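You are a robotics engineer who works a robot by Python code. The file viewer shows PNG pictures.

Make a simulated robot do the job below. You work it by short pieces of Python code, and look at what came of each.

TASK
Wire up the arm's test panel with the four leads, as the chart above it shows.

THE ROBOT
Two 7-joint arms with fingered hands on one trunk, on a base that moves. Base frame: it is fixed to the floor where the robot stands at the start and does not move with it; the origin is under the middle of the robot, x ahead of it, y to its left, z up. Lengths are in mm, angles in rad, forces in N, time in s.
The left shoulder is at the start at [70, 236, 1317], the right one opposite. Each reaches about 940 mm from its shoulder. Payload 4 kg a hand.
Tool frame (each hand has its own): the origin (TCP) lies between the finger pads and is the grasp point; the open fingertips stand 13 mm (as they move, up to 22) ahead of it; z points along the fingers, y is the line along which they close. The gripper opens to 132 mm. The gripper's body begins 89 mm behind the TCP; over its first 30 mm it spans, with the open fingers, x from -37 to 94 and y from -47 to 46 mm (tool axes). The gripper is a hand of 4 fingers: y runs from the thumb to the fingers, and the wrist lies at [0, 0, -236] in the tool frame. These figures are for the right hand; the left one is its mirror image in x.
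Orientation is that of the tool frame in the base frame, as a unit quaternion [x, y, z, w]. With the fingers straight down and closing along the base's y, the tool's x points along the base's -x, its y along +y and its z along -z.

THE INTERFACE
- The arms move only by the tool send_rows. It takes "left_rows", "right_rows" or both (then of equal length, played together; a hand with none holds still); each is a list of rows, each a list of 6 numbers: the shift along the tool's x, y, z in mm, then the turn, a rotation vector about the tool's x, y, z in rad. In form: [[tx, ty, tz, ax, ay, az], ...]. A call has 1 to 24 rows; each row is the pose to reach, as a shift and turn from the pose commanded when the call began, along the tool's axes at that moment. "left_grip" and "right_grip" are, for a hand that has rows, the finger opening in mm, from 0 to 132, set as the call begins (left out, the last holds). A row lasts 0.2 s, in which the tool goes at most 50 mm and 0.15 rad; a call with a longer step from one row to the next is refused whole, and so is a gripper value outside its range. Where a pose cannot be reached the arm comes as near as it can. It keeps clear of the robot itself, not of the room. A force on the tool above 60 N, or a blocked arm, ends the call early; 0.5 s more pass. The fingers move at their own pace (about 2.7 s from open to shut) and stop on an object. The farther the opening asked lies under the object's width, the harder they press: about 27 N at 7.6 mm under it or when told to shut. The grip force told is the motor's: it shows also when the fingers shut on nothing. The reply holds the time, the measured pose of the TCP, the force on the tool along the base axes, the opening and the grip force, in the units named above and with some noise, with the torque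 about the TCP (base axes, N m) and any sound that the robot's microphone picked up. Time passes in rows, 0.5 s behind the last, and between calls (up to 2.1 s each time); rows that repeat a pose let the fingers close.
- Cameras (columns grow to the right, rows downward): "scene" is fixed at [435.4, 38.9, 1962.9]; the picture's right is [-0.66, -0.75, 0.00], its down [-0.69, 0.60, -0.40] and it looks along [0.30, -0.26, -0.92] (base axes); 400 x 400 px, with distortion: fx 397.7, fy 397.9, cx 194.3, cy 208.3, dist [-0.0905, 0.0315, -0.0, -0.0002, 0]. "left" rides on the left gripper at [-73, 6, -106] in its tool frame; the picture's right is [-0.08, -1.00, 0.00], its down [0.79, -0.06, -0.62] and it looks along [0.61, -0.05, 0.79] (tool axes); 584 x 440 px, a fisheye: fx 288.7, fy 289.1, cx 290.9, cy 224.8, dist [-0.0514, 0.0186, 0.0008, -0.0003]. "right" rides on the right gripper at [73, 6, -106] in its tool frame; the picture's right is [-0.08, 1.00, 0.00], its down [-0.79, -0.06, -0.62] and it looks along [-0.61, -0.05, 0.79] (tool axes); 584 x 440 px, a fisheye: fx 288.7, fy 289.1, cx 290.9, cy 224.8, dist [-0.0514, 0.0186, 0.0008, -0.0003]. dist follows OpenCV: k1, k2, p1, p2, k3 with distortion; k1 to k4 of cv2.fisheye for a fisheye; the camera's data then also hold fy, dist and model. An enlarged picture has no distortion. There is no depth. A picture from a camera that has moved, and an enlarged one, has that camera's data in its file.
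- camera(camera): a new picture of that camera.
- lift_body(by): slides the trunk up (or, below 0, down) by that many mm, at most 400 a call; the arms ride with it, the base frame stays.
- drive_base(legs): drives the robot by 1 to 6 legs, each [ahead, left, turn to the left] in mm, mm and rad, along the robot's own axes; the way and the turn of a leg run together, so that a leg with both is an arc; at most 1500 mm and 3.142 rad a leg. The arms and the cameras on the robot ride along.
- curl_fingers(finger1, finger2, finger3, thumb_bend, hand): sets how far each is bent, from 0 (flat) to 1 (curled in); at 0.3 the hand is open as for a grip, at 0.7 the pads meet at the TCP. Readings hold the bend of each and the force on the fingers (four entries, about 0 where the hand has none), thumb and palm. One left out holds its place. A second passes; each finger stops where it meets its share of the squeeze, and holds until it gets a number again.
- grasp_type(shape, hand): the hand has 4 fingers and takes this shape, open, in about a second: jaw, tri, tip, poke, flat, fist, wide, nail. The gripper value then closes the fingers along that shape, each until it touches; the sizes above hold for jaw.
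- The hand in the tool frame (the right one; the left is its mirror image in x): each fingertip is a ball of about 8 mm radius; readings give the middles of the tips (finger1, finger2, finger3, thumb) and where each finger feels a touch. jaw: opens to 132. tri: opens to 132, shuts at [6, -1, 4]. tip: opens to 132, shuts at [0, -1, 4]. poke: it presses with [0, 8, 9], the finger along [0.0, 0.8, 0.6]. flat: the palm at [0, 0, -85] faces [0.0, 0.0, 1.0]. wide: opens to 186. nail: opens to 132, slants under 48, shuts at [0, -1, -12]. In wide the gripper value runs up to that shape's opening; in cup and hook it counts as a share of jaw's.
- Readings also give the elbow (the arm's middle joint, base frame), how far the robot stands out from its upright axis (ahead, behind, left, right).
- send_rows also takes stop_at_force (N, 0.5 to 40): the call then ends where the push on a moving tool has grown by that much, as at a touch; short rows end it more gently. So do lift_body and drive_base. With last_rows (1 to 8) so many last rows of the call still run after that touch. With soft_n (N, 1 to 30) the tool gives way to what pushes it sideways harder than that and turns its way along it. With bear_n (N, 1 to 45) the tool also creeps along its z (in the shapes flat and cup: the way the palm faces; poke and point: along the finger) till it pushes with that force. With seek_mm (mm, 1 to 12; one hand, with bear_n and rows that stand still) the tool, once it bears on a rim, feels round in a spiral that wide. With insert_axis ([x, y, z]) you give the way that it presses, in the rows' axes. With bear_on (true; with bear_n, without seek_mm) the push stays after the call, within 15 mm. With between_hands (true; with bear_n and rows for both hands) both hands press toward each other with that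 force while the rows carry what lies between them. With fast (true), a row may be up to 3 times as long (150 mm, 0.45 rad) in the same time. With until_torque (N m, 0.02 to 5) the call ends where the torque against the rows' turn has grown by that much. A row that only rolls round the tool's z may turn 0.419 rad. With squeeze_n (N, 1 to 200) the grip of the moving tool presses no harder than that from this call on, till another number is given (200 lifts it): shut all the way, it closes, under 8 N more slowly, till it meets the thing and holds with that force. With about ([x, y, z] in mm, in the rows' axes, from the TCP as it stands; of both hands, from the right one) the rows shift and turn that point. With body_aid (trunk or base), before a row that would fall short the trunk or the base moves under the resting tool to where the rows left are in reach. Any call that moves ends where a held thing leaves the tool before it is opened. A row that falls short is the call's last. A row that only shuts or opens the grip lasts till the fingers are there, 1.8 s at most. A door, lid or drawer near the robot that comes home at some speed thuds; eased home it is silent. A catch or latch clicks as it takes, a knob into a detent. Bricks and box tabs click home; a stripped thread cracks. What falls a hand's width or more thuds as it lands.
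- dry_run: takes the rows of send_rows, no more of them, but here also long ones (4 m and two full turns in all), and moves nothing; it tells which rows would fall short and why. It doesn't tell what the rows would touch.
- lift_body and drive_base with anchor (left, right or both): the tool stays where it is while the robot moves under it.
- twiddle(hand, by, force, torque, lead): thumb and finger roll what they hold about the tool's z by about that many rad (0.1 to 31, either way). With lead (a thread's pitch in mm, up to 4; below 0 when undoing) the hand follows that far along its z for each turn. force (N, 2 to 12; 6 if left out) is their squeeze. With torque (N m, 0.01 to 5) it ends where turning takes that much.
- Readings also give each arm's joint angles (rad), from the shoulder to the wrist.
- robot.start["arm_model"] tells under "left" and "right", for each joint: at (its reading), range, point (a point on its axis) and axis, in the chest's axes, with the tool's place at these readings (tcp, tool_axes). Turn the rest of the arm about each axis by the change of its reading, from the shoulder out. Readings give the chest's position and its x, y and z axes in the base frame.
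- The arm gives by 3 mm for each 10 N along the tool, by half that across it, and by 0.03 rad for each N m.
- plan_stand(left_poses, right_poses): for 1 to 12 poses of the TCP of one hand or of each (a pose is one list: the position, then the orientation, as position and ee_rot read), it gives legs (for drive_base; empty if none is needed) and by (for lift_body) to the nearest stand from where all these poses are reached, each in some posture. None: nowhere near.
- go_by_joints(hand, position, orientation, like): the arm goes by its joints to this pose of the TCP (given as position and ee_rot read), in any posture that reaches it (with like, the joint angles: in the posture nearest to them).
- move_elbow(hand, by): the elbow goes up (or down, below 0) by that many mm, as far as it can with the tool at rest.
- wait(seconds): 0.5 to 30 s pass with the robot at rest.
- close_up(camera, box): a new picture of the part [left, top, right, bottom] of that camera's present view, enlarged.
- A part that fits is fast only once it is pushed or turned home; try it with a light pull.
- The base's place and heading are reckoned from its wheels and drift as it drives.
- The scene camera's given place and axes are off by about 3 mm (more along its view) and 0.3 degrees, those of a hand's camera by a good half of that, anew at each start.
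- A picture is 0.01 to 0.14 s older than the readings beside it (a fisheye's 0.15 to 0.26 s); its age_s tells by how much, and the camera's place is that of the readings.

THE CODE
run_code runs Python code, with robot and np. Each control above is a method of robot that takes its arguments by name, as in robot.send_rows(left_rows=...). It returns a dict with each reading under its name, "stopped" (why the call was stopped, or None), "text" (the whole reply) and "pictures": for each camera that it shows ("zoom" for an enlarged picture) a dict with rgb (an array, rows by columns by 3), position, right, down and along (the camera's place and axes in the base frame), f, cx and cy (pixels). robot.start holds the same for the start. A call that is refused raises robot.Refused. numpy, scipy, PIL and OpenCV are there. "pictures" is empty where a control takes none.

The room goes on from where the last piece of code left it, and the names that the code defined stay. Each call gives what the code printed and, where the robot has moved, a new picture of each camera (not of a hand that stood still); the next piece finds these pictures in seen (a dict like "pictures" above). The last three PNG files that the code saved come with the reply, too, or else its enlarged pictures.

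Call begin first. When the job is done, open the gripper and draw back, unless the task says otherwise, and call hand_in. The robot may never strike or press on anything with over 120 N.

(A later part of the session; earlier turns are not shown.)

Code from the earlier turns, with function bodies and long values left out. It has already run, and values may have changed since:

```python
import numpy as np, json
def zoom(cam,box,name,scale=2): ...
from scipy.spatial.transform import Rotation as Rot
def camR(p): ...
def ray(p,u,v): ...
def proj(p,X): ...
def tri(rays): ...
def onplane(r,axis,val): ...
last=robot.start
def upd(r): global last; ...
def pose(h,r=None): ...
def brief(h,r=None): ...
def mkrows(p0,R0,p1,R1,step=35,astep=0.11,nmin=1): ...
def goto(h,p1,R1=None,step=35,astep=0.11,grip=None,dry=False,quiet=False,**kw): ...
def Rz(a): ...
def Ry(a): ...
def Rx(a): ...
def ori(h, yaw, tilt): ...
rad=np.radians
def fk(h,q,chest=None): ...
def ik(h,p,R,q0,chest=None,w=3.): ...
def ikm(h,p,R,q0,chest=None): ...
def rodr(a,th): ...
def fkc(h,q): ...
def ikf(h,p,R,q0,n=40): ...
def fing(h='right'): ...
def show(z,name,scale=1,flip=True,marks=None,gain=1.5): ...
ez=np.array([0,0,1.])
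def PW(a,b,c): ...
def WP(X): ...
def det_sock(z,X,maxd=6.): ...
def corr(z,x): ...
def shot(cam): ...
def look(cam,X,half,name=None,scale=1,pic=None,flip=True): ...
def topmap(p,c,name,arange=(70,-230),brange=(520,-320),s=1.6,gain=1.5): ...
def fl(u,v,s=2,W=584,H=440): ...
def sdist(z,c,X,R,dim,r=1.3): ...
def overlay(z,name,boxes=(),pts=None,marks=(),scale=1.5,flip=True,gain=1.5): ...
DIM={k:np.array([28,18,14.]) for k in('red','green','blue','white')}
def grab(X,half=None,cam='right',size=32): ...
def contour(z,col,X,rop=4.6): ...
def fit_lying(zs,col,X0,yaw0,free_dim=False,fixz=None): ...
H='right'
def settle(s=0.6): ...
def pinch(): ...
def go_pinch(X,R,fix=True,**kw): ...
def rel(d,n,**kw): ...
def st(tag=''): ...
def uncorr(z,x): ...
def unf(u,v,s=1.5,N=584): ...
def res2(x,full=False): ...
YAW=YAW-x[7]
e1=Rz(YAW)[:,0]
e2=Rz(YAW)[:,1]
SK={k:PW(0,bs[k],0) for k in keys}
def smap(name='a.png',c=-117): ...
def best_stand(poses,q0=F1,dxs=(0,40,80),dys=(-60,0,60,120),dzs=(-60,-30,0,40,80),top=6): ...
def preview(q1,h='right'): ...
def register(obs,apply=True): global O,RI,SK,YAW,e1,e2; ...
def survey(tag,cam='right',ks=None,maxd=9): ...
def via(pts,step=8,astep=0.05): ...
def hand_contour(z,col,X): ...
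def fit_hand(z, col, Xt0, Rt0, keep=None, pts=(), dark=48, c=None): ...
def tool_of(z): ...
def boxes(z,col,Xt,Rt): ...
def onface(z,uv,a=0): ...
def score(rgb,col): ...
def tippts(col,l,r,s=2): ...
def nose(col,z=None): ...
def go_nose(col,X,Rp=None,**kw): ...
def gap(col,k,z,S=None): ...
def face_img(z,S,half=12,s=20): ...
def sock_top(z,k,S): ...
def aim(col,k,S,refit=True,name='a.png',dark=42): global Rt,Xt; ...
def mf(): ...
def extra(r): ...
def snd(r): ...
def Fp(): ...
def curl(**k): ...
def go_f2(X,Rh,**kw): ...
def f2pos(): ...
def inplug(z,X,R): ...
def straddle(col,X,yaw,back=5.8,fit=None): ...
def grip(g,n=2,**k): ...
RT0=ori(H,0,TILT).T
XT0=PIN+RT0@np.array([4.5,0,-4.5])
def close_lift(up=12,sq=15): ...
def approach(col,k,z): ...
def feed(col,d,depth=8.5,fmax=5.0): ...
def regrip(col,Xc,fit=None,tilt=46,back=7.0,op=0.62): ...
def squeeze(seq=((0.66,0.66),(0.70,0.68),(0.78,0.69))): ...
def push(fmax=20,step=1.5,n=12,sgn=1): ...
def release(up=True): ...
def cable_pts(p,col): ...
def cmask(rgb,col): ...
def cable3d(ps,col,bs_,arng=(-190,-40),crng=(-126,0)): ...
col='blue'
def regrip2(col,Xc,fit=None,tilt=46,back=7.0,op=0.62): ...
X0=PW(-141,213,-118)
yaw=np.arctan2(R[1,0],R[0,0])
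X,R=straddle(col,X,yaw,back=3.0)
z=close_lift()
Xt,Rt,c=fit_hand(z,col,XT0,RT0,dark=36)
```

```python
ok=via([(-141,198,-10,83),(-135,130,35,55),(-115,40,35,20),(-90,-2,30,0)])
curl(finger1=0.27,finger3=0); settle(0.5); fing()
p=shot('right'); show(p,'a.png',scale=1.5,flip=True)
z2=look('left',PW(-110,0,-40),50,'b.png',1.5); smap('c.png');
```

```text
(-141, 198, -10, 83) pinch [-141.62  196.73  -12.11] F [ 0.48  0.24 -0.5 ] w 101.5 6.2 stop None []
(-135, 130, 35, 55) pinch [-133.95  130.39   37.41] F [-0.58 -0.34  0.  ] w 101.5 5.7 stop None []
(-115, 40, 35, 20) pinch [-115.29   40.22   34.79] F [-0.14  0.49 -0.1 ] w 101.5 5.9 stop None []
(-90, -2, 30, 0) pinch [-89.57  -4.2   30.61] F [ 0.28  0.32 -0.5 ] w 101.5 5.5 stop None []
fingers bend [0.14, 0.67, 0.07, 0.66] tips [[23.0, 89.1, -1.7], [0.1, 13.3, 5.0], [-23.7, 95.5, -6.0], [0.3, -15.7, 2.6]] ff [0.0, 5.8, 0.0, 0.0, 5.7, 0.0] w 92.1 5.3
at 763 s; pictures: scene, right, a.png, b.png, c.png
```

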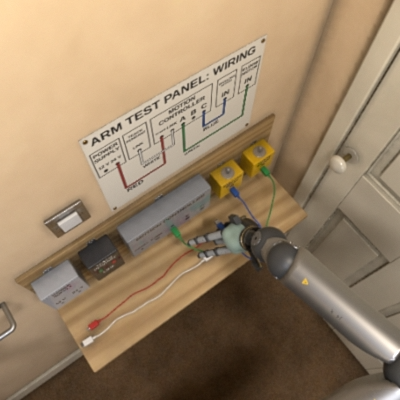

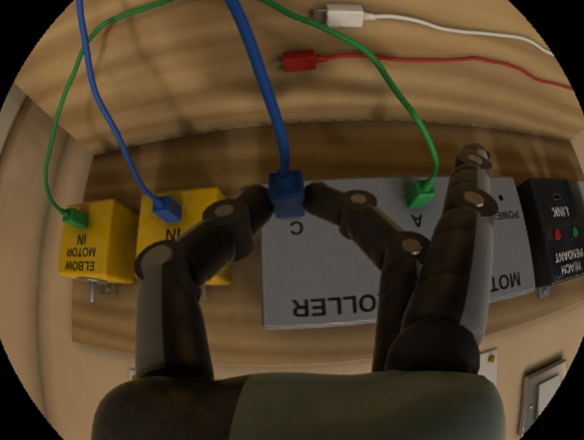

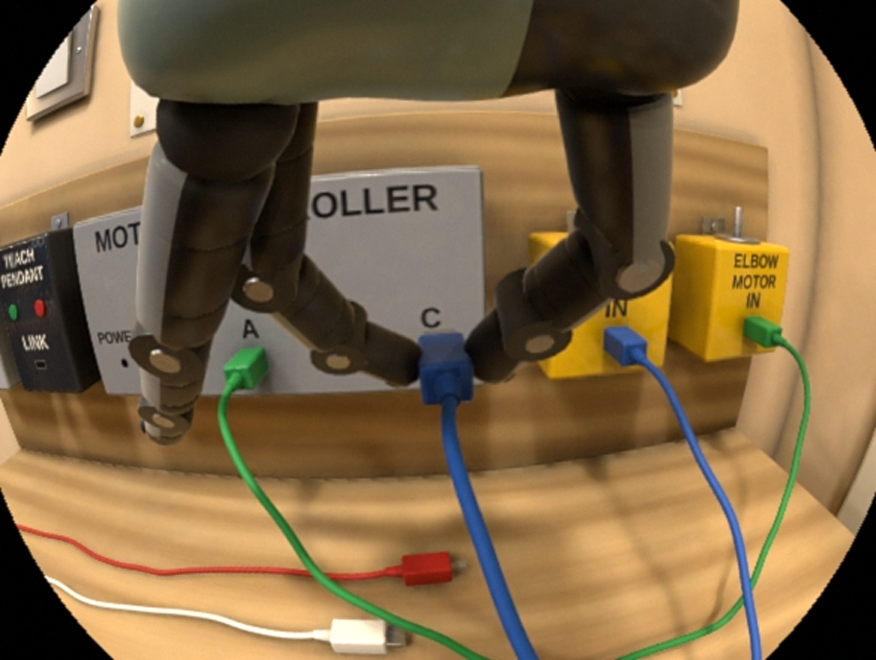

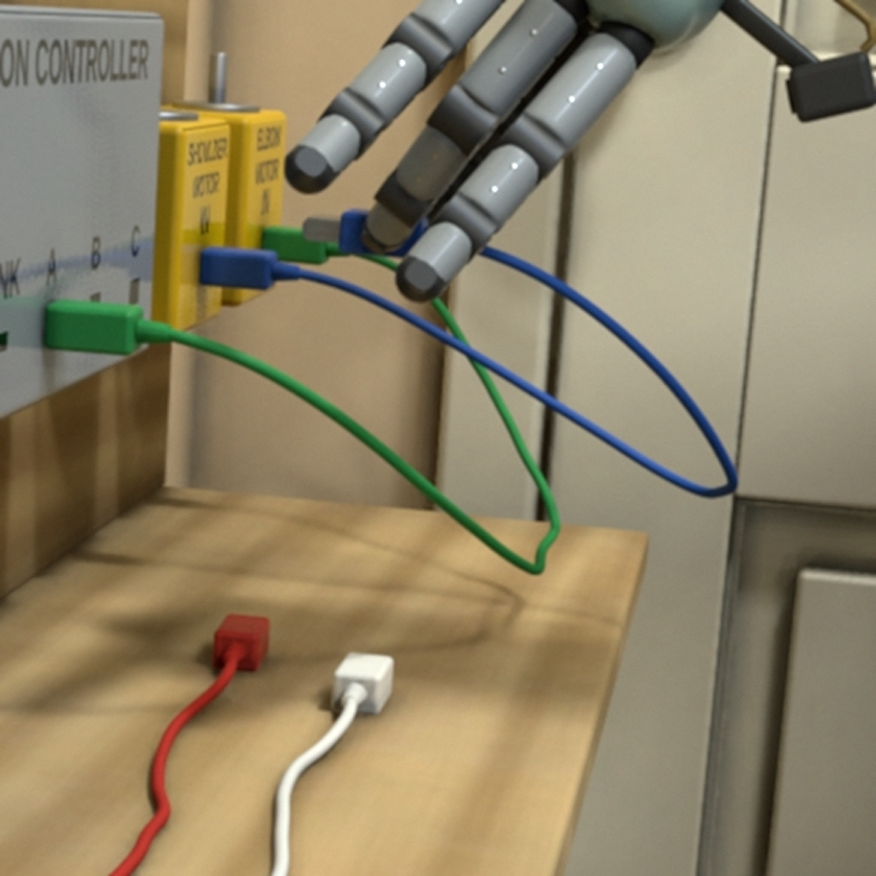

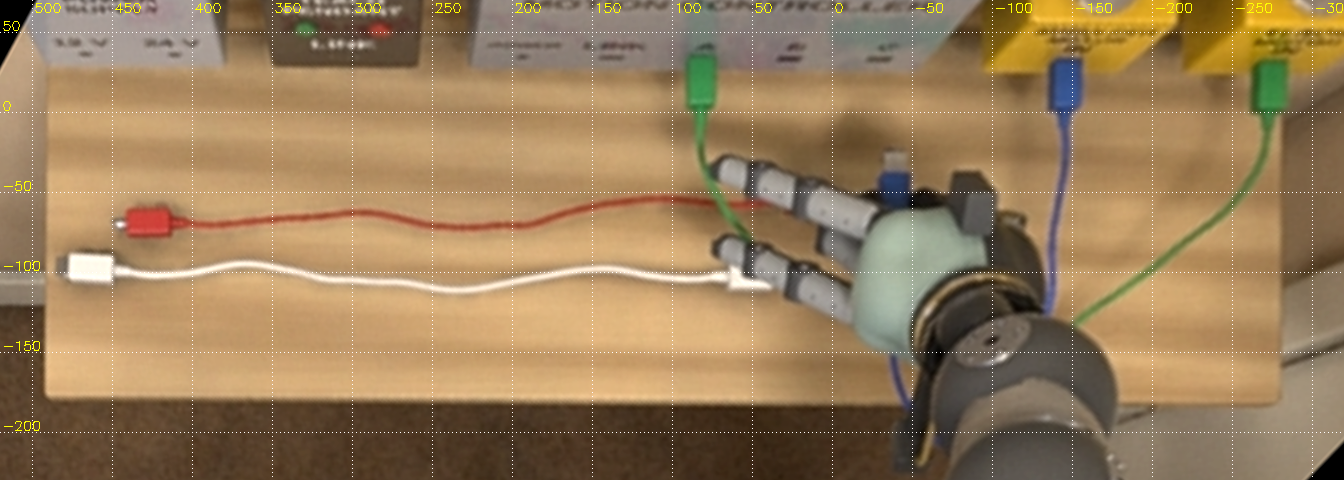

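```python
for i in range(3):
    curl(finger1=0.29,finger3=0); fing()
    if last['right_bend'][0]>0.25: break
ok=via([(-62,-2,4,0)]); k='C'
z=grab(pinch()+15*e1,size=26)
Xt,Rt,c=fit_hand(z,col,XT0,RT0,dark=36); print(Xt); fing()
overlay(z,'a.png',boxes(z,col,Xt,Rt),c,scale=2)
z2=look('left',SK[k]-40*e1,20,'b.png',1.5)
```

```text
fingers bend [0.21, 0.67, 0.05, 0.66] tips [[22.9, 82.6, 2.7], [0.1, 13.3, 5.0], [-22.2, 97.2, -7.6], [0.3, -15.7, 2.6]] ff [0.1, 5.8, 0.1, 0.0, 5.8, 0.0] w 86.3 5.9
fingers bend [0.28, 0.67, 0.08, 0.66] tips [[23.5, 76.4, 3.9], [0.1, 13.3, 5.0], [-23.3, 95.0, -5.8], [0.3, -15.7, 2.6]] ff [0.2, 5.7, 0.1, 0.1, 5.8, 0.0] w 80.1 6.2
(-62, -2, 4, 0) pinch [-63.19  -0.48   3.3 ] F [-0.33  0.38 -0.2 ] w 80.0 5.4 stop None []
in hand: d [-3.73 -0.41  0.42] roll/pitch/yaw [-0.65 -0.08  0.98] inl 0.87 165
[ 1.71 -1.11  8.28]
fingers bend [0.28, 0.67, 0.08, 0.66] tips [[23.5, 76.4, 3.9], [0.1, 13.3, 5.0], [-23.3, 95.0, -5.8], [0.3, -15.7, 2.6]] ff [0.1, 5.8, 0.0, 0.0, 5.8, 0.1] w 80.0 5.2
at 767 s; pictures: scene, right, a.png, b.png
```

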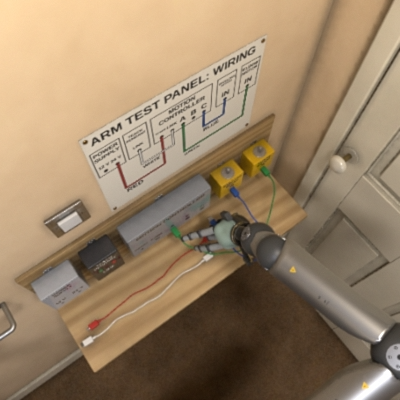

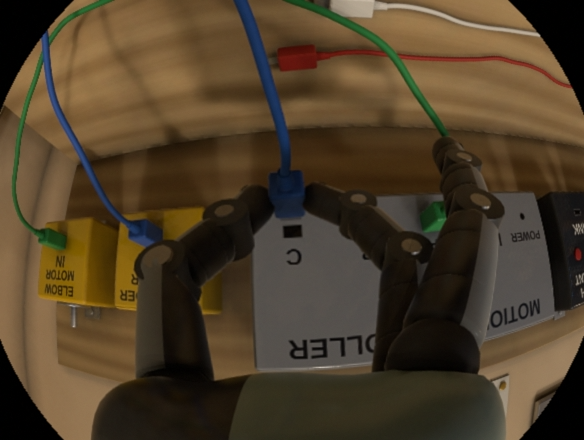

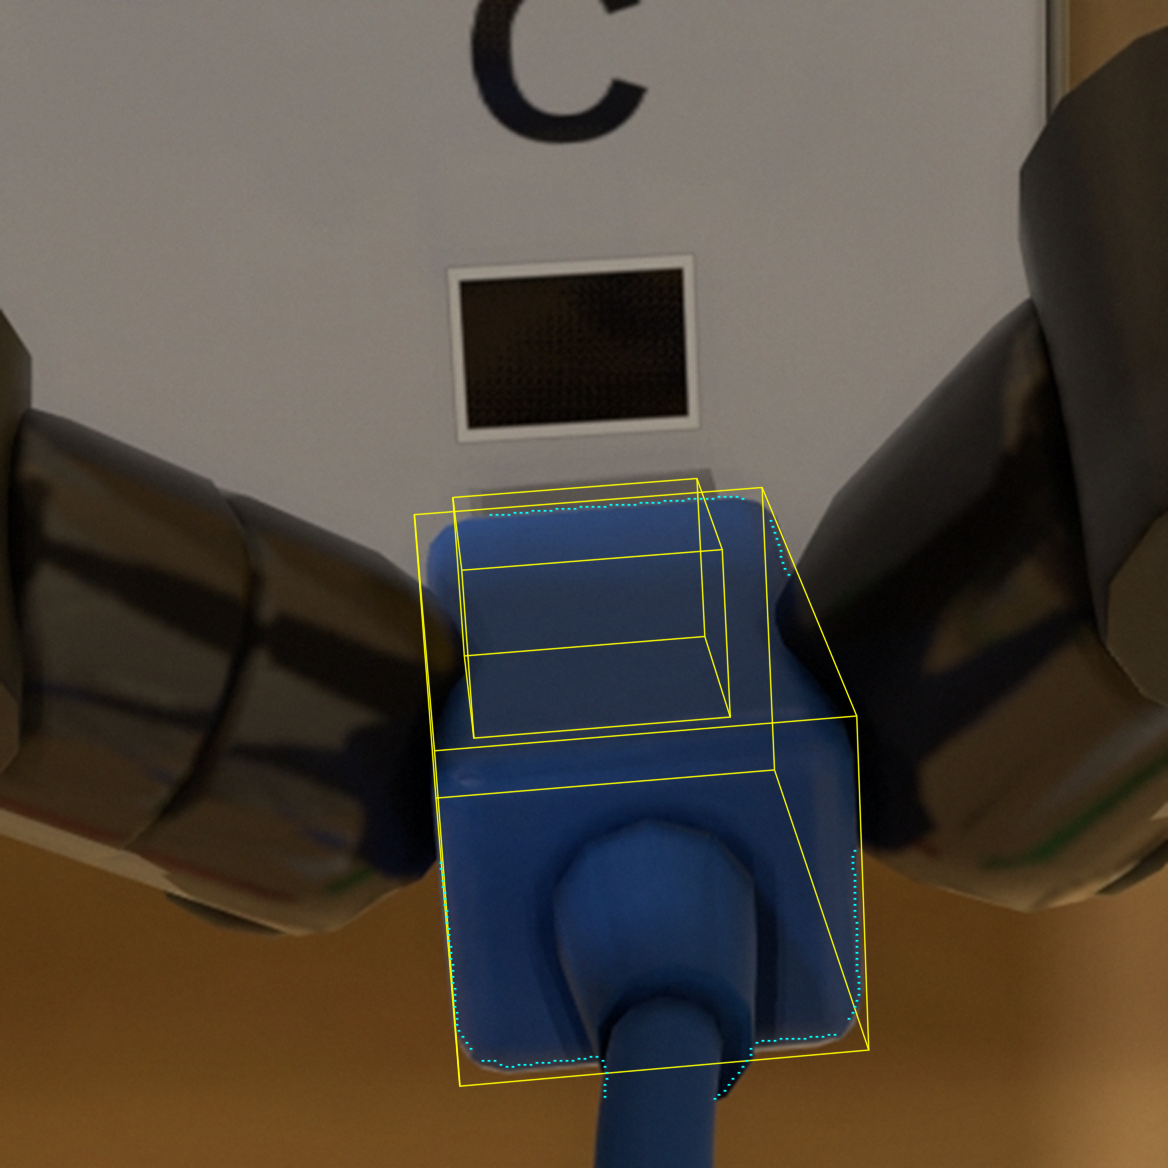

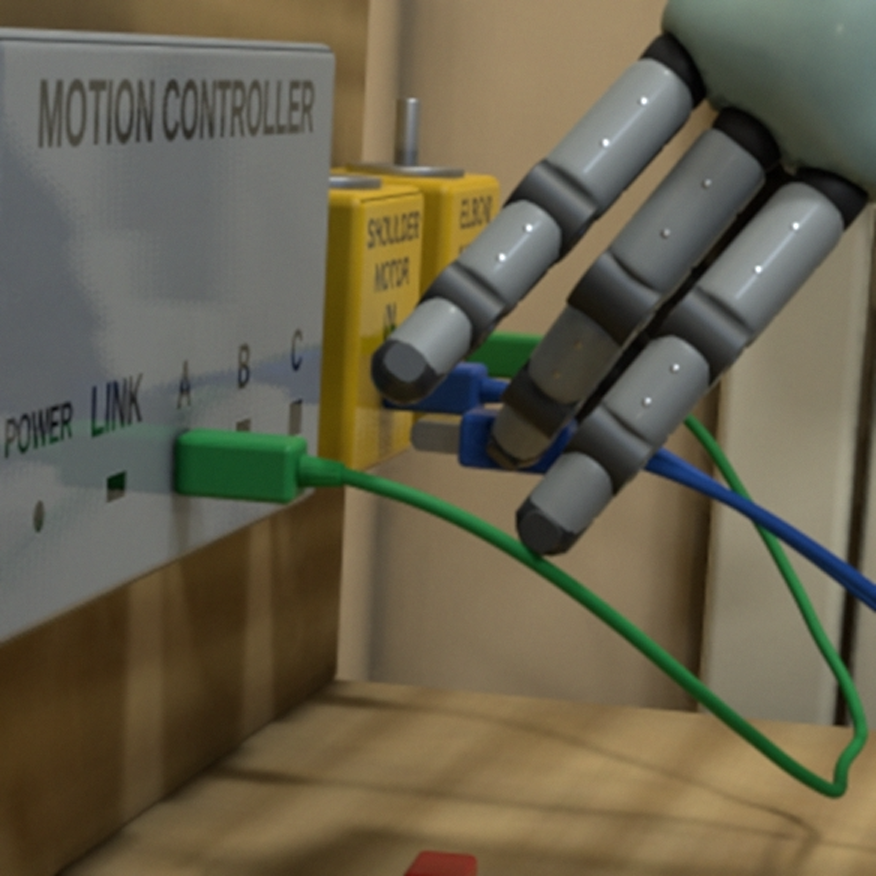

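```python
Xt,Rt,c=fit_hand(z,col,XT0,RT0,dark=36,pts=tippts(col,(469,487),(710,469))); print(Xt)
curl(finger3=0); fing()
z,S_,d=approach(col,k,z)
z2=look('left',SK[k]-12*e1,14,'c.png',1.5); fing()
```

```text
in hand: d [-3.28 -0.62  0.21] roll/pitch/yaw [ 0.05 -0.81  0.09] inl 0.73 165
[ 1.46 -1.32  8.71]
fingers bend [0.28, 0.67, 0.05, 0.66] tips [[23.5, 76.4, 3.9], [0.1, 13.3, 5.0], [-22.9, 96.7, -8.3], [0.3, -15.7, 2.6]] ff [0.0, 5.8, 0.0, 0.0, 5.8, 0.0] w 80.0 5.5
[ 0.   -2.73  0.45] 13.100000000000186
socket [ 0.   -3.53 -1.7 ] w 13.1 nose-socket [-18.3    0.07   2.65] rpy [-0.08  0.08 -0.07]
socket [ 0.   -2.18 -1.15] w 13.1 nose-socket [-8.29  0.39 -1.37] rpy [-0.02  0.1  -0.05]
socket [ 0.   -3.88  0.3 ] w 13.1 nose-socket [-2.69 -0.45  0.53] rpy [-0.05  0.16 -0.14]
 pinch [-29.23  -3.4    3.96] F [ 0.79  0.16 -0.3 ] w 80.0 6.2 stop None []
fingers bend [0.28, 0.67, 0.07, 0.66] tips [[23.5, 76.4, 3.9], [0.1, 13.3, 5.0], [-22.9, 96.5, -6.4], [0.3, -15.7, 2.6]] ff [0.0, 5.9, 0.1, 0.1, 5.8, 0.1] w 80.0 6.2
at 774 s; pictures: scene, right, a.png, c.png
```

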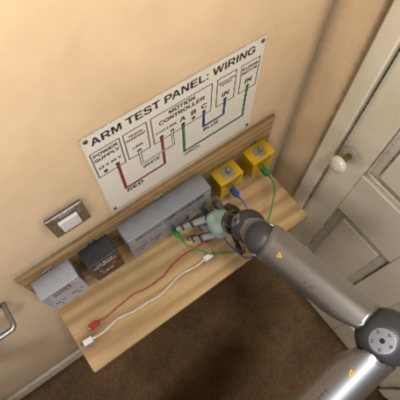

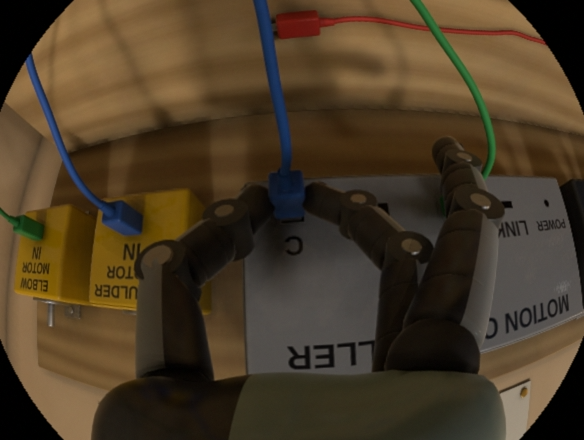

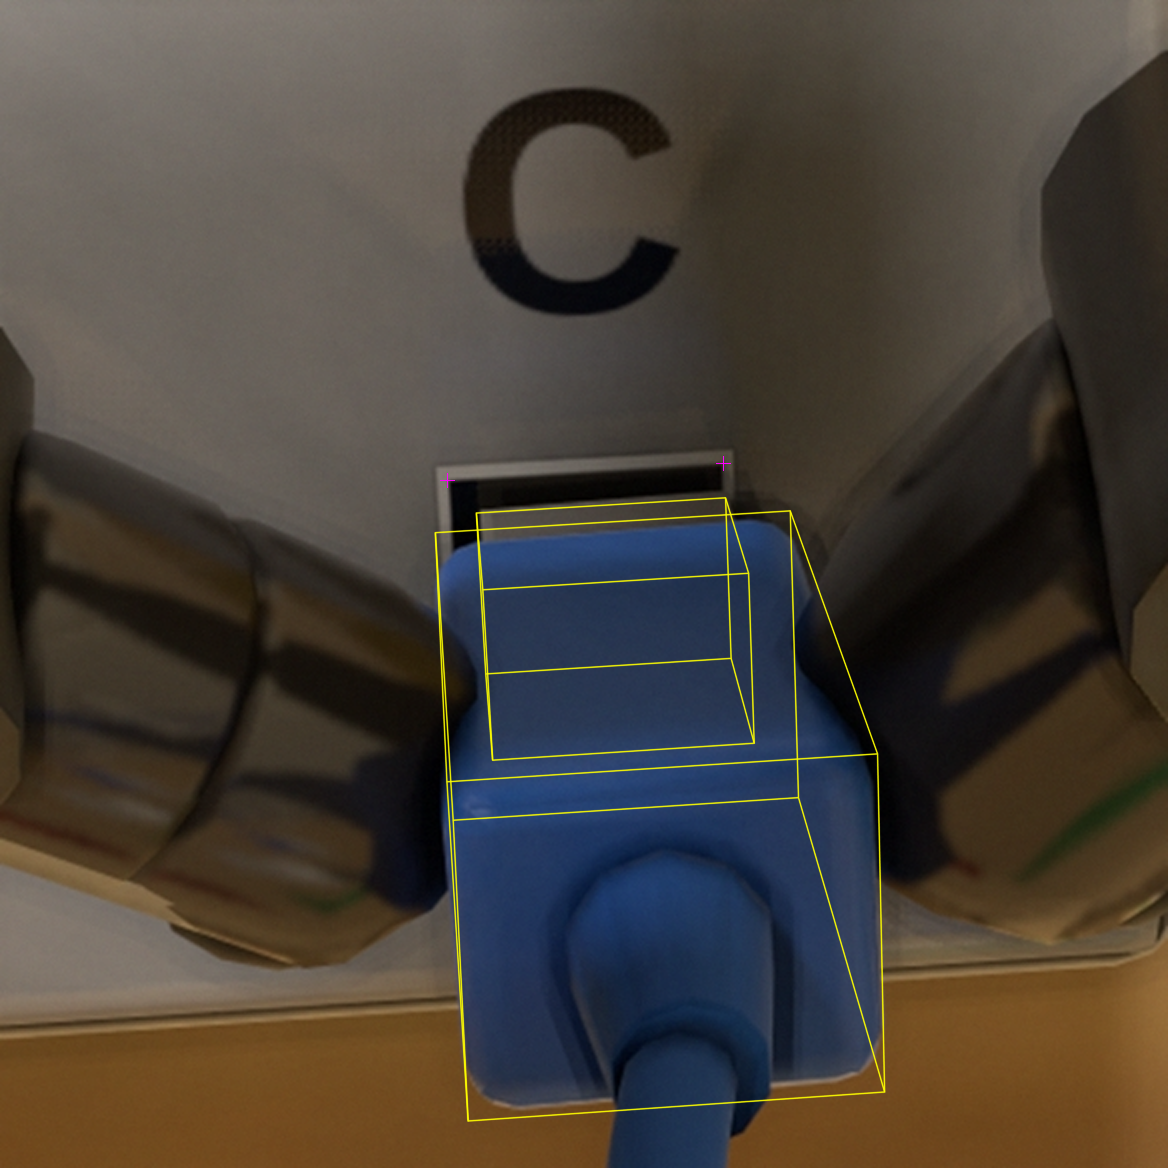

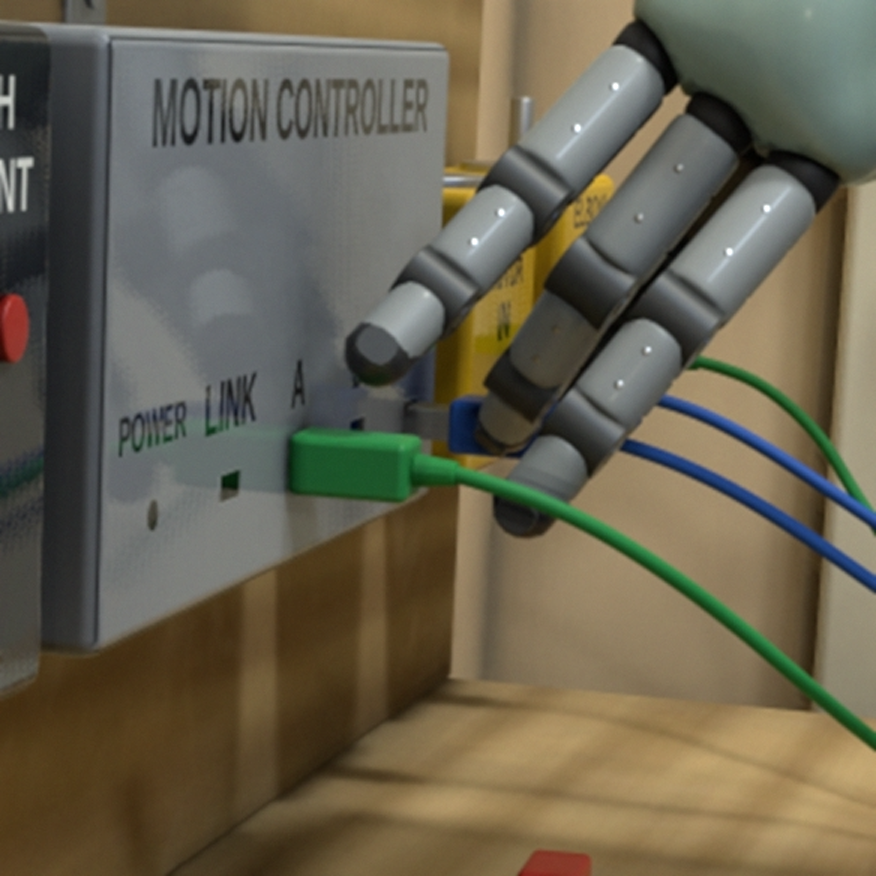

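```python
rel(0.8*e2,2); z,S_,d=aim(col,k,S_)
d2=np.array([d[0],d[1],d[2]-0.4])
z=feed(col,d2,depth=6.5)
z2=look('left',SK[k]-10*e1,10,'b.png',1.5); fing()
```

```text
socket [ 0.   -2.66 -0.7 ] w 13.15 nose-socket [-3.45  0.53  0.56] rpy [-0.09  0.07 -0.1 ]
[ 1.36 -3.26 -1.38] [-2.52  0.22  0.48] ["stopped in row 9 (right hand): the force on the tool changed by as much as was asked; the commanded pose now lies on the row's line, as far along as the tool got"]
    [-25.72  -2.24   3.26] [-4.15 -0.32  0.47] [0.0, 6.3, 0.1, 0.0, 6.6, 0.1] []
      nose [ 1.73 -2.93 -1.08]
    [-23.21  -2.25   1.56] [-3.45 -0.01  0.54] [0.0, 6.3, 0.0, 0.0, 6.6, 0.1] []
      nose [ 4.24 -2.94 -2.78]
    [-24.2   -2.43   3.36] [-3.49  0.14  0.63] [0.0, 6.7, 0.0, 0.1, 6.3, 0.0] []
      nose [ 3.25 -3.12 -0.98]
    [-23.44  -1.88   4.36] [-4.52  0.25  0.6 ] [0.0, 6.4, 0.1, 0.0, 6.7, 0.1] []
      nose [ 4.01 -2.59  0.02]
    [-22.72  -0.82   4.26] [-6.47  0.44  0.41] [0.0, 6.8, 0.0, 0.1, 6.8, 0.1] []
      nose [ 4.73 -1.53 -0.08]
fingers bend [0.28, 0.67, 0.07, 0.66] tips [[23.5, 76.4, 3.9], [0.1, 13.3, 5.0], [-22.9, 96.5, -6.4], [0.3, -15.7, 2.6]] ff [0.1, 6.9, 0.0, 0.0, 6.7, 0.1] w 79.6 6.5
at 784 s; pictures: scene, right, a.png, b.png
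```

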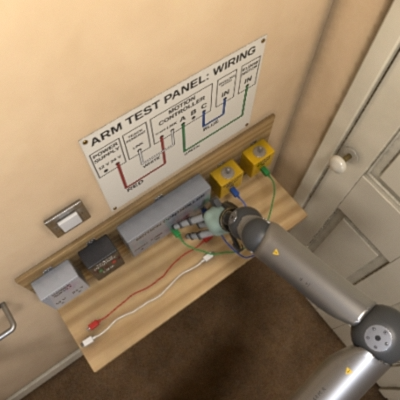

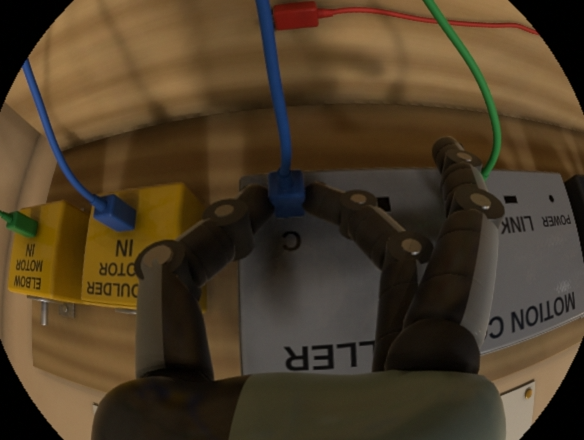

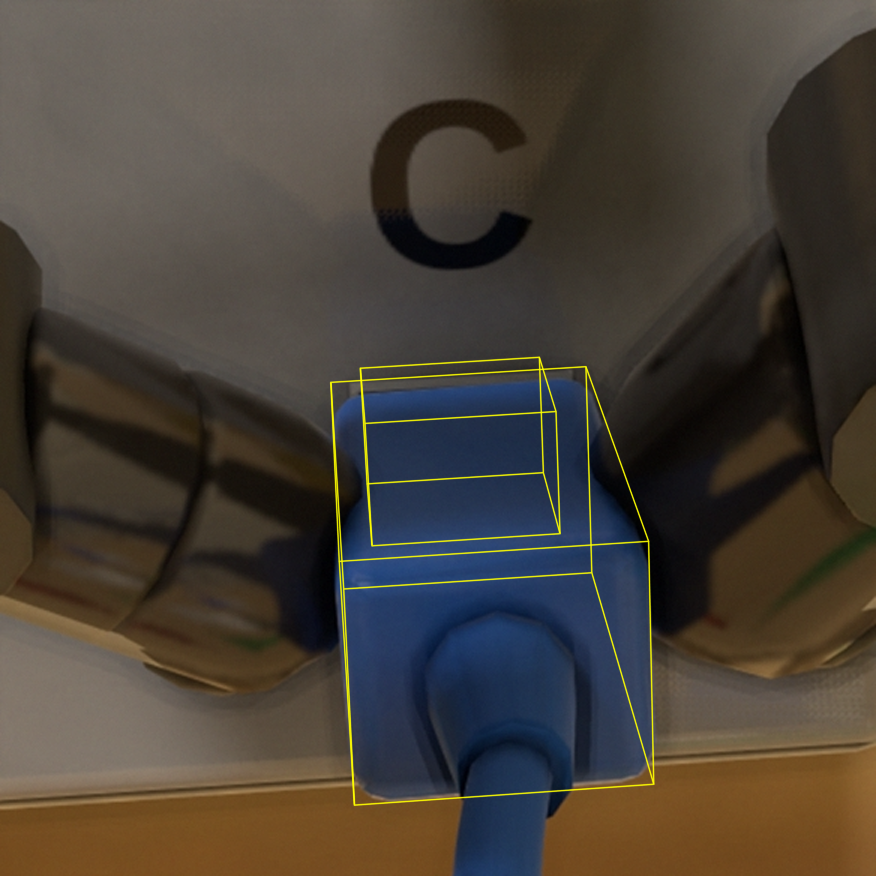

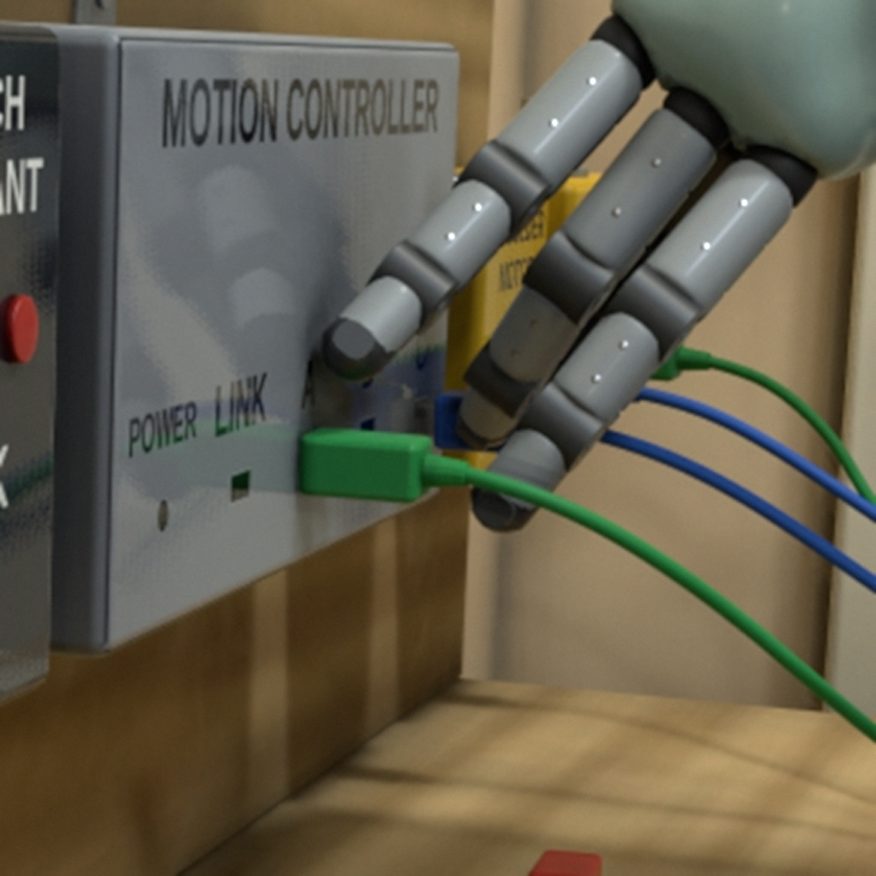

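```python
def regrip2(col,Xc,fit=None,tilt=46,back=7.0,op=0.62,roll=0):
    F=Fp(); rel(np.clip(F[0]/2.0,-4,0)*e1,3)
    curl(finger2=op,thumb_bend=op)
    db=(Xc-pinch())@e2; rel(db*e2,4); 
    Rr=Rot.from_rotvec(e1*rad(roll)).as_matrix()@ori(H,YAW,rad(tilt))
    go_pinch(Xc-(back+2)*e1+[0,0,0.5],Rr,step=3,astep=0.04); st()
    z=grab(Xc,size=26)
    Xq,Rq=(fit(z,Xc,YAW) if fit else fit_lying([z],col,Xc,YAW)[:2]); q=inplug(z,Xq,Rz(YAW)); print('pinch in plug',q)
    overlay(z,'a.png',[(Xq,Rq,DIM[col])],marks=[pinch()])
    return Xq,q
Xc=PW(-20.5,-3.0,-0.9)
Xq,q=regrip2(col,Xc,roll=10,back=5.5)
z2=look('left',SK[k]-10*e1,10,'b.png',1.5); fing()
```

```text
pinch [-29.01  -3.19  -2.23] F [ 0.33 -0.38 -0.1 ] w 87.1 0.2 stop None []
blue abc [-24.99  -2.83  -0.53] yaw 0.6 dim [27.4 15.4 13.5] inl 0.78 off [ 0. -0.]
pinch in plug [-4.15 -0.24 -1.58]
fingers bend [0.28, 0.62, 0.07, 0.62] tips [[23.5, 76.4, 3.9], [-0.4, 21.3, 3.7], [-22.4, 95.4, -6.1], [0.0, -23.3, 2.6]] ff [0.0, 0.0, 0.0, 0.1, 0.0, 0.1] w 87.1 0.0
at 791 s; pictures: scene, right, a.png, b.png
```

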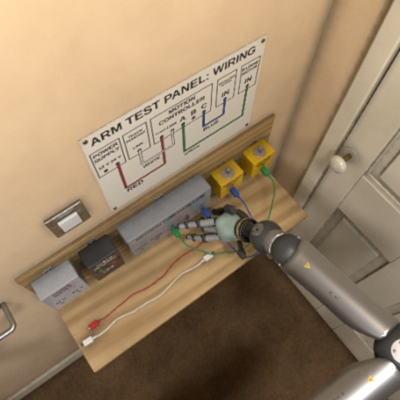

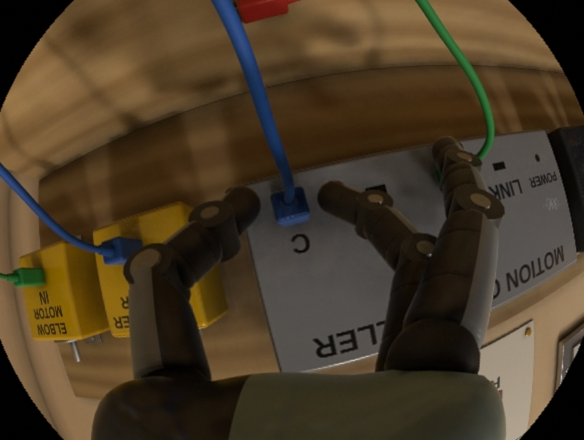

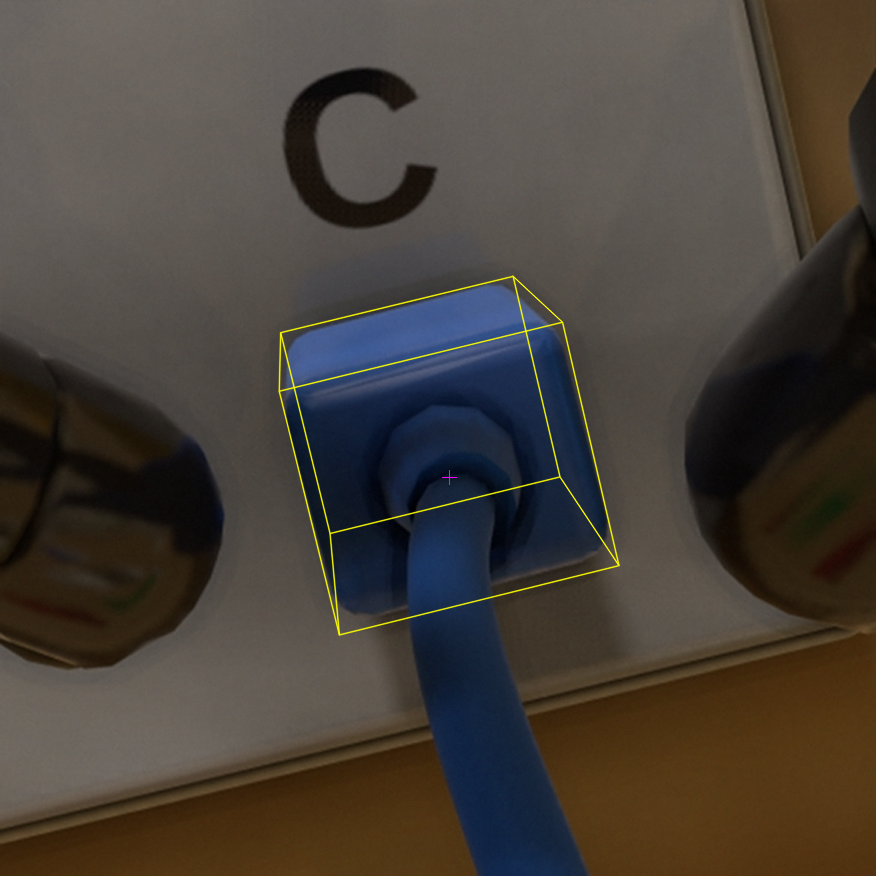

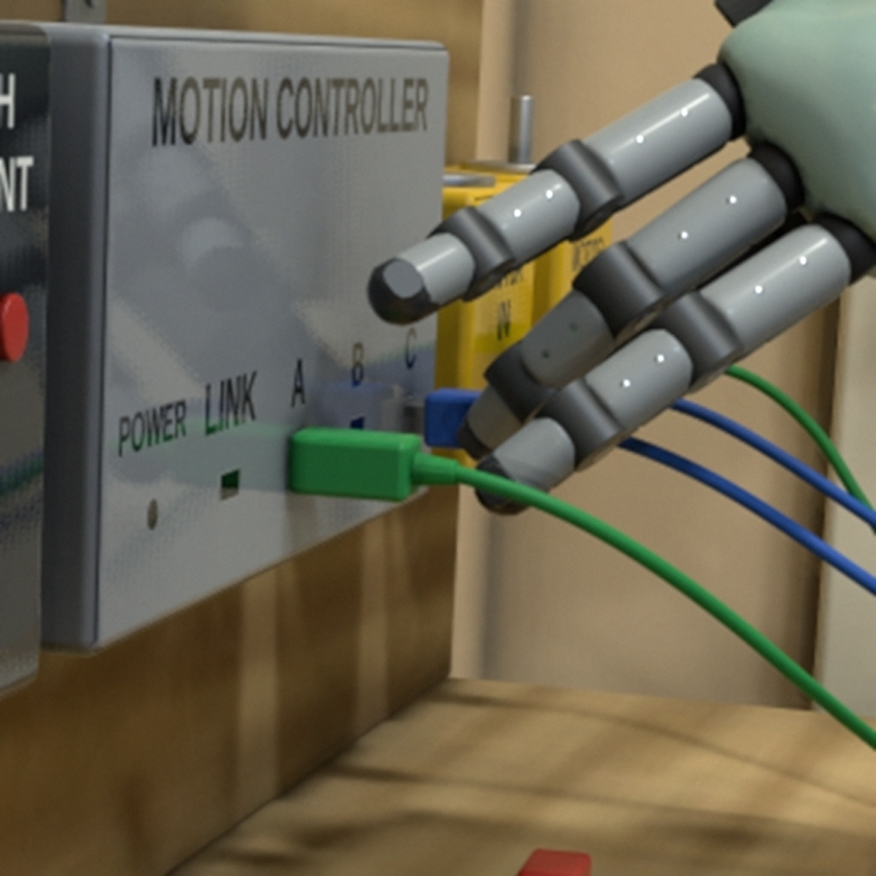

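```python
rel(1.2*e1+2.4*ez,3); settle(); st()
grip(22); st(); grip(0,squeeze_n=200); curl(finger1=0,finger3=0); settle(); fing(); st(); print(Fp(), last['right_touch'])
z2=look('left',SK[k]-10*e1,10,'a.png',1.5)
res=push(22,1.6,14); print(res)
z2=look('left',SK[k]-10*e1,10,'b.png',1.5)
```

```text
pinch [-26.41  -3.09   0.57] F [-0.25 -0.62 -0.1 ] w 87.1 0.0 stop None []
tip bend [0.05, 0.63, 0.01, 0.63] tips [[22.9, 99.9, -8.1], [0.5, 20.0, 4.0], [-22.8, 102.0, -12.0], [0.1, -20.2, 2.4]] ff [0.1, 0.0, 0.1, 0.1, 0.1, 0.0] w 22.6 0.0
 pinch [-26.5   -3.2    0.57] F [ 0.05 -0.6  -0.2 ] w 22.6 0.0 stop None []
tip bend [0.15, 0.67, 0.17, 0.66] tips [[21.9, 89.3, -1.9], [-0.3, 13.1, 4.2], [-23.3, 88.1, -1.4], [0.4, -14.0, 3.5]] ff [0.1, 24.0, 0.0, 0.0, 23.5, 0.0] w 13.1 27.2
fingers bend [0.0, 0.67, 0.01, 0.66] tips [[23.4, 103.2, -13.3], [-0.3, 13.1, 4.2], [-22.7, 100.9, -10.9], [0.4, -14.0, 3.5]] ff [0.0, 24.0, 0.0, 0.0, 23.5, 0.0] w 105.3 23.5
 pinch [-27.74  -2.79  -0.33] F [ 2.86  0.62 -0.5 ] w 105.3 23.5 stop None []
[ 1.58  0.16 -0.21] [None, [0.6, 8.8, 3.6], None, [1.1, -6.7, 2.6]]
    [-27.51  -3.16   0.07] [-2.2   1.15 -0.28] [0.0, 24.8, 0.0, 0.0, 23.7, 0.1] []
    [-25.27  -3.7    0.36] [-5.58  0.69  0.39] [0.1, 25.2, 0.1, 0.1, 24.3, 0.0] []
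    [-25.2   -3.2   -0.04] [-8.25  0.05  0.1 ] [0.0, 25.0, 0.1, 0.0, 25.2, 0.0] []
    [-24.9   -3.46  -0.95] [-11.36   0.63   0.29] [0.0, 25.9, 0.0, 0.0, 25.3, 0.1] []
    [-24.39  -3.53  -0.95] [-12.6    1.08  -0.17] [0.1, 26.3, 0.1, 0.0, 25.5, 0.0] []
    [-20.83  -2.75  -0.95] [-9.71 -0.41 -0.18] [0.1, 25.6, 0.0, 0.0, 25.8, 0.0] ['heard: snap']
snap
at 802 s; pictures: scene, right, a.png, b.png
```

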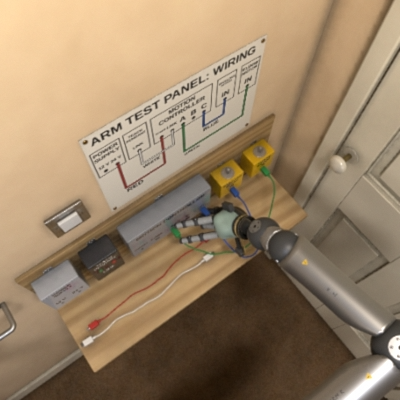

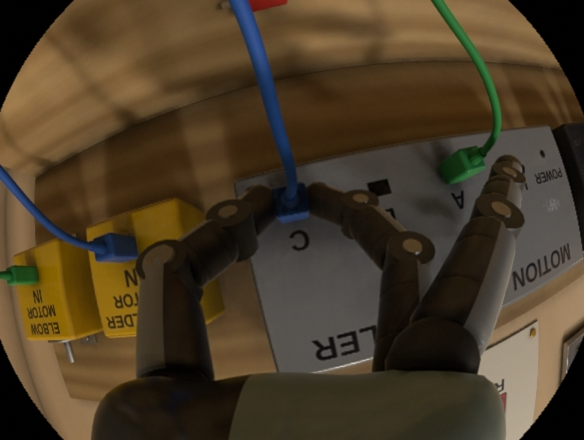

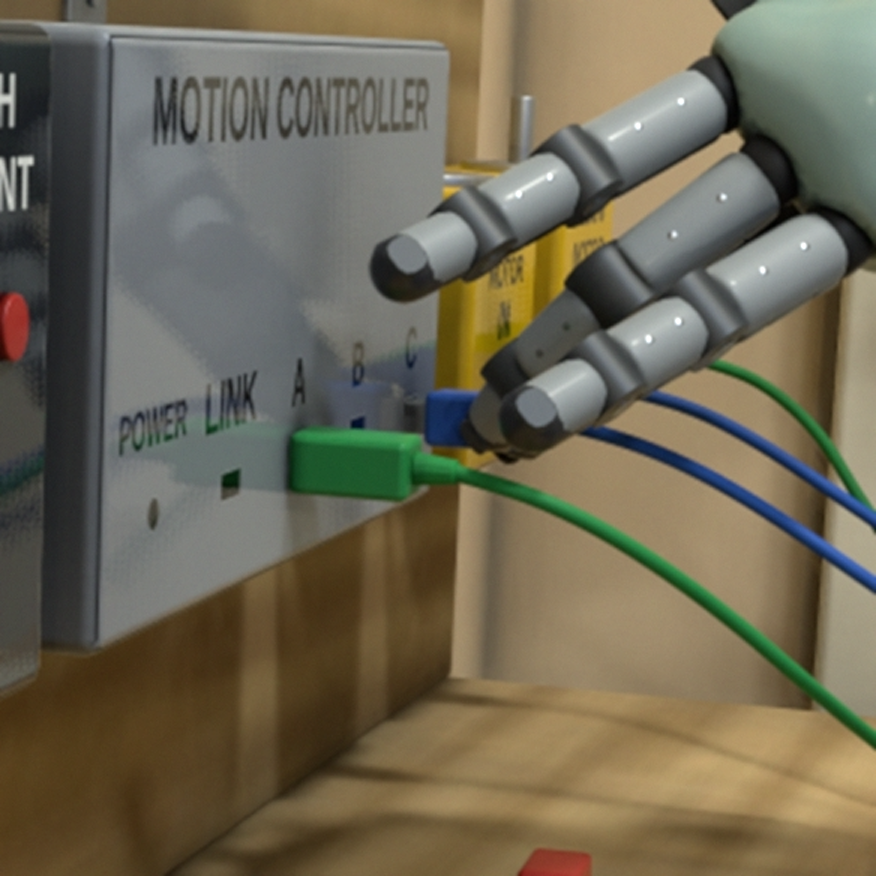

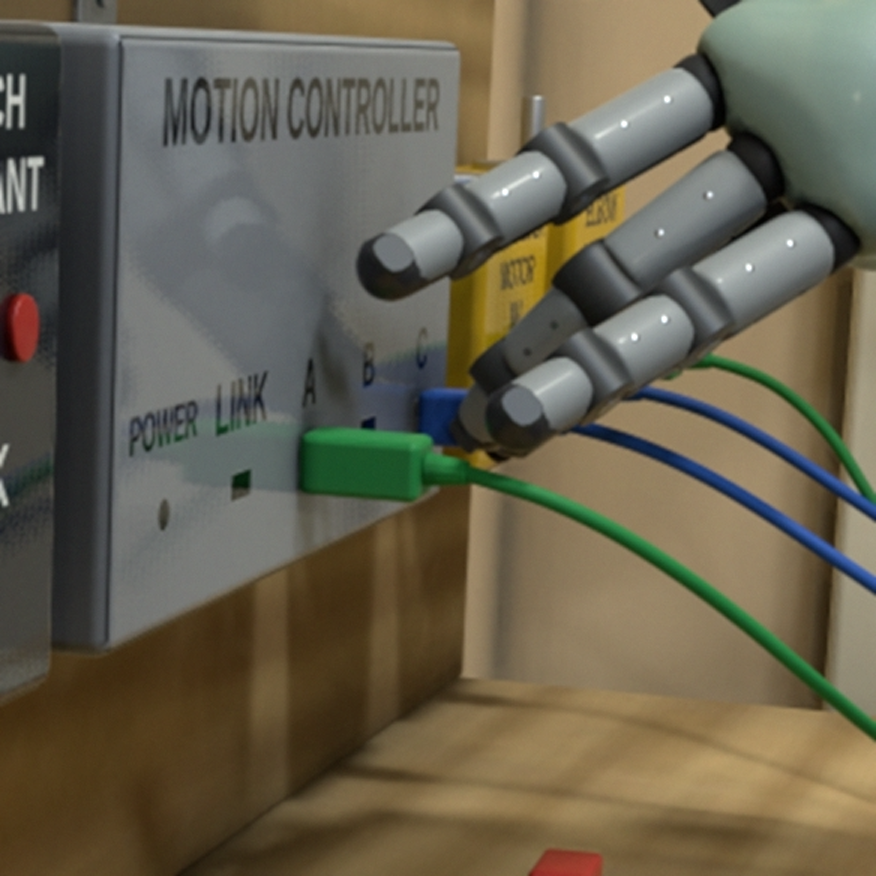

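```python
push(3.0,1.8,12,sgn=-1); push(15,2.2,10); release()
via([(-80,20,60,0)])
z2=look('left',SK[k]-10*e1,10,'b.png',1.5); smap('c.png'); p=shot('right'); show(p,'a.png',scale=1.5,flip=True)
```

```text
[-21.02  -2.87  -0.94] [-5.29  0.08 -0.06] [0.1, 25.5, 0.1, 0.0, 25.1, 0.1] []
    [-21.21  -2.89  -0.83] [-2.58  0.35  0.57] [0.0, 25.3, 0.1, 0.1, 24.8, 0.1] []
    [-20.49  -2.94   1.28] [ 0.72 -0.16  0.08] [0.0, 24.8, 0.1, 0.1, 24.9, 0.1] []
    [-20.93  -2.47   1.18] [ 6.22 -1.24 -0.79] [0.0, 23.6, 0.2, 0.1, 25.0, 0.0] []
    [-20.59  -3.04   1.28] [ 2.02  1.1  -0.28] [0.0, 24.7, 0.1, 0.0, 24.1, 0.0] []
    [-20.32  -2.73   1.27] [-1.96 -0.32 -0.28] [0.1, 24.5, 0.1, 0.0, 25.4, 0.0] []
    [-20.19  -3.21   0.26] [-8.35 -0.78  0.19] [0.1, 24.9, 0.0, 0.1, 26.0, 0.0] []
    [-20.64  -2.55  -0.44] [-10.62  -0.96  -0.21] [0.0, 25.3, 0.0, 0.0, 26.0, 0.0] []
    [-20.13  -2.81  -0.75] [-14.14  -0.43   0.06] [0.1, 25.7, 0.0, 0.0, 26.6, 0.0] []
    [-18.15  -2.54  -0.86] [-18.59  -0.07   0.09] [0.0, 27.2, 0.0, 0.0, 27.3, 0.0] []
    [-18.55  -2.47  -0.55] [-12.31  -0.47  -0.21] [0.1, 26.3, 0.0, 0.1, 26.8, 0.1] []
    [-20.38  -3.22  -0.73] [-3.09 -0.04 -0.62] [0.1, 25.7, 0.1, 0.0, 26.0, 0.1] []
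    [-20.77  -3.36  -0.43] [ 0.86  0.44 -0.41] [0.0, 25.5, 0.1, 0.0, 24.9, 0.0] []
tip bend [0.04, 0.61, 0.01, 0.61] tips [[22.1, 98.7, -9.0], [-0.2, 22.9, 5.1], [-22.7, 100.8, -11.1], [0.4, -23.9, 3.7]] ff [0.1, 0.0, 0.0, 0.1, 0.0, 0.1] w 30.7 0.0
 pinch [-20.39  -3.13   1.07] F [ 0.26  0.52 -0.1 ] w 30.7 0.0 stop None []
 pinch [-41.5   -3.74  27.27] F [-1.79 -0.24  0.2 ] w 30.7 0.0 stop None []
(-80, 20, 60, 0) pinch [-77.89  21.38  61.7 ] F [ 0.36 -0.77 -0.3 ] w 30.7 0.1 stop None []
at 820 s; pictures: scene, right, b.png, c.png, a.png
```

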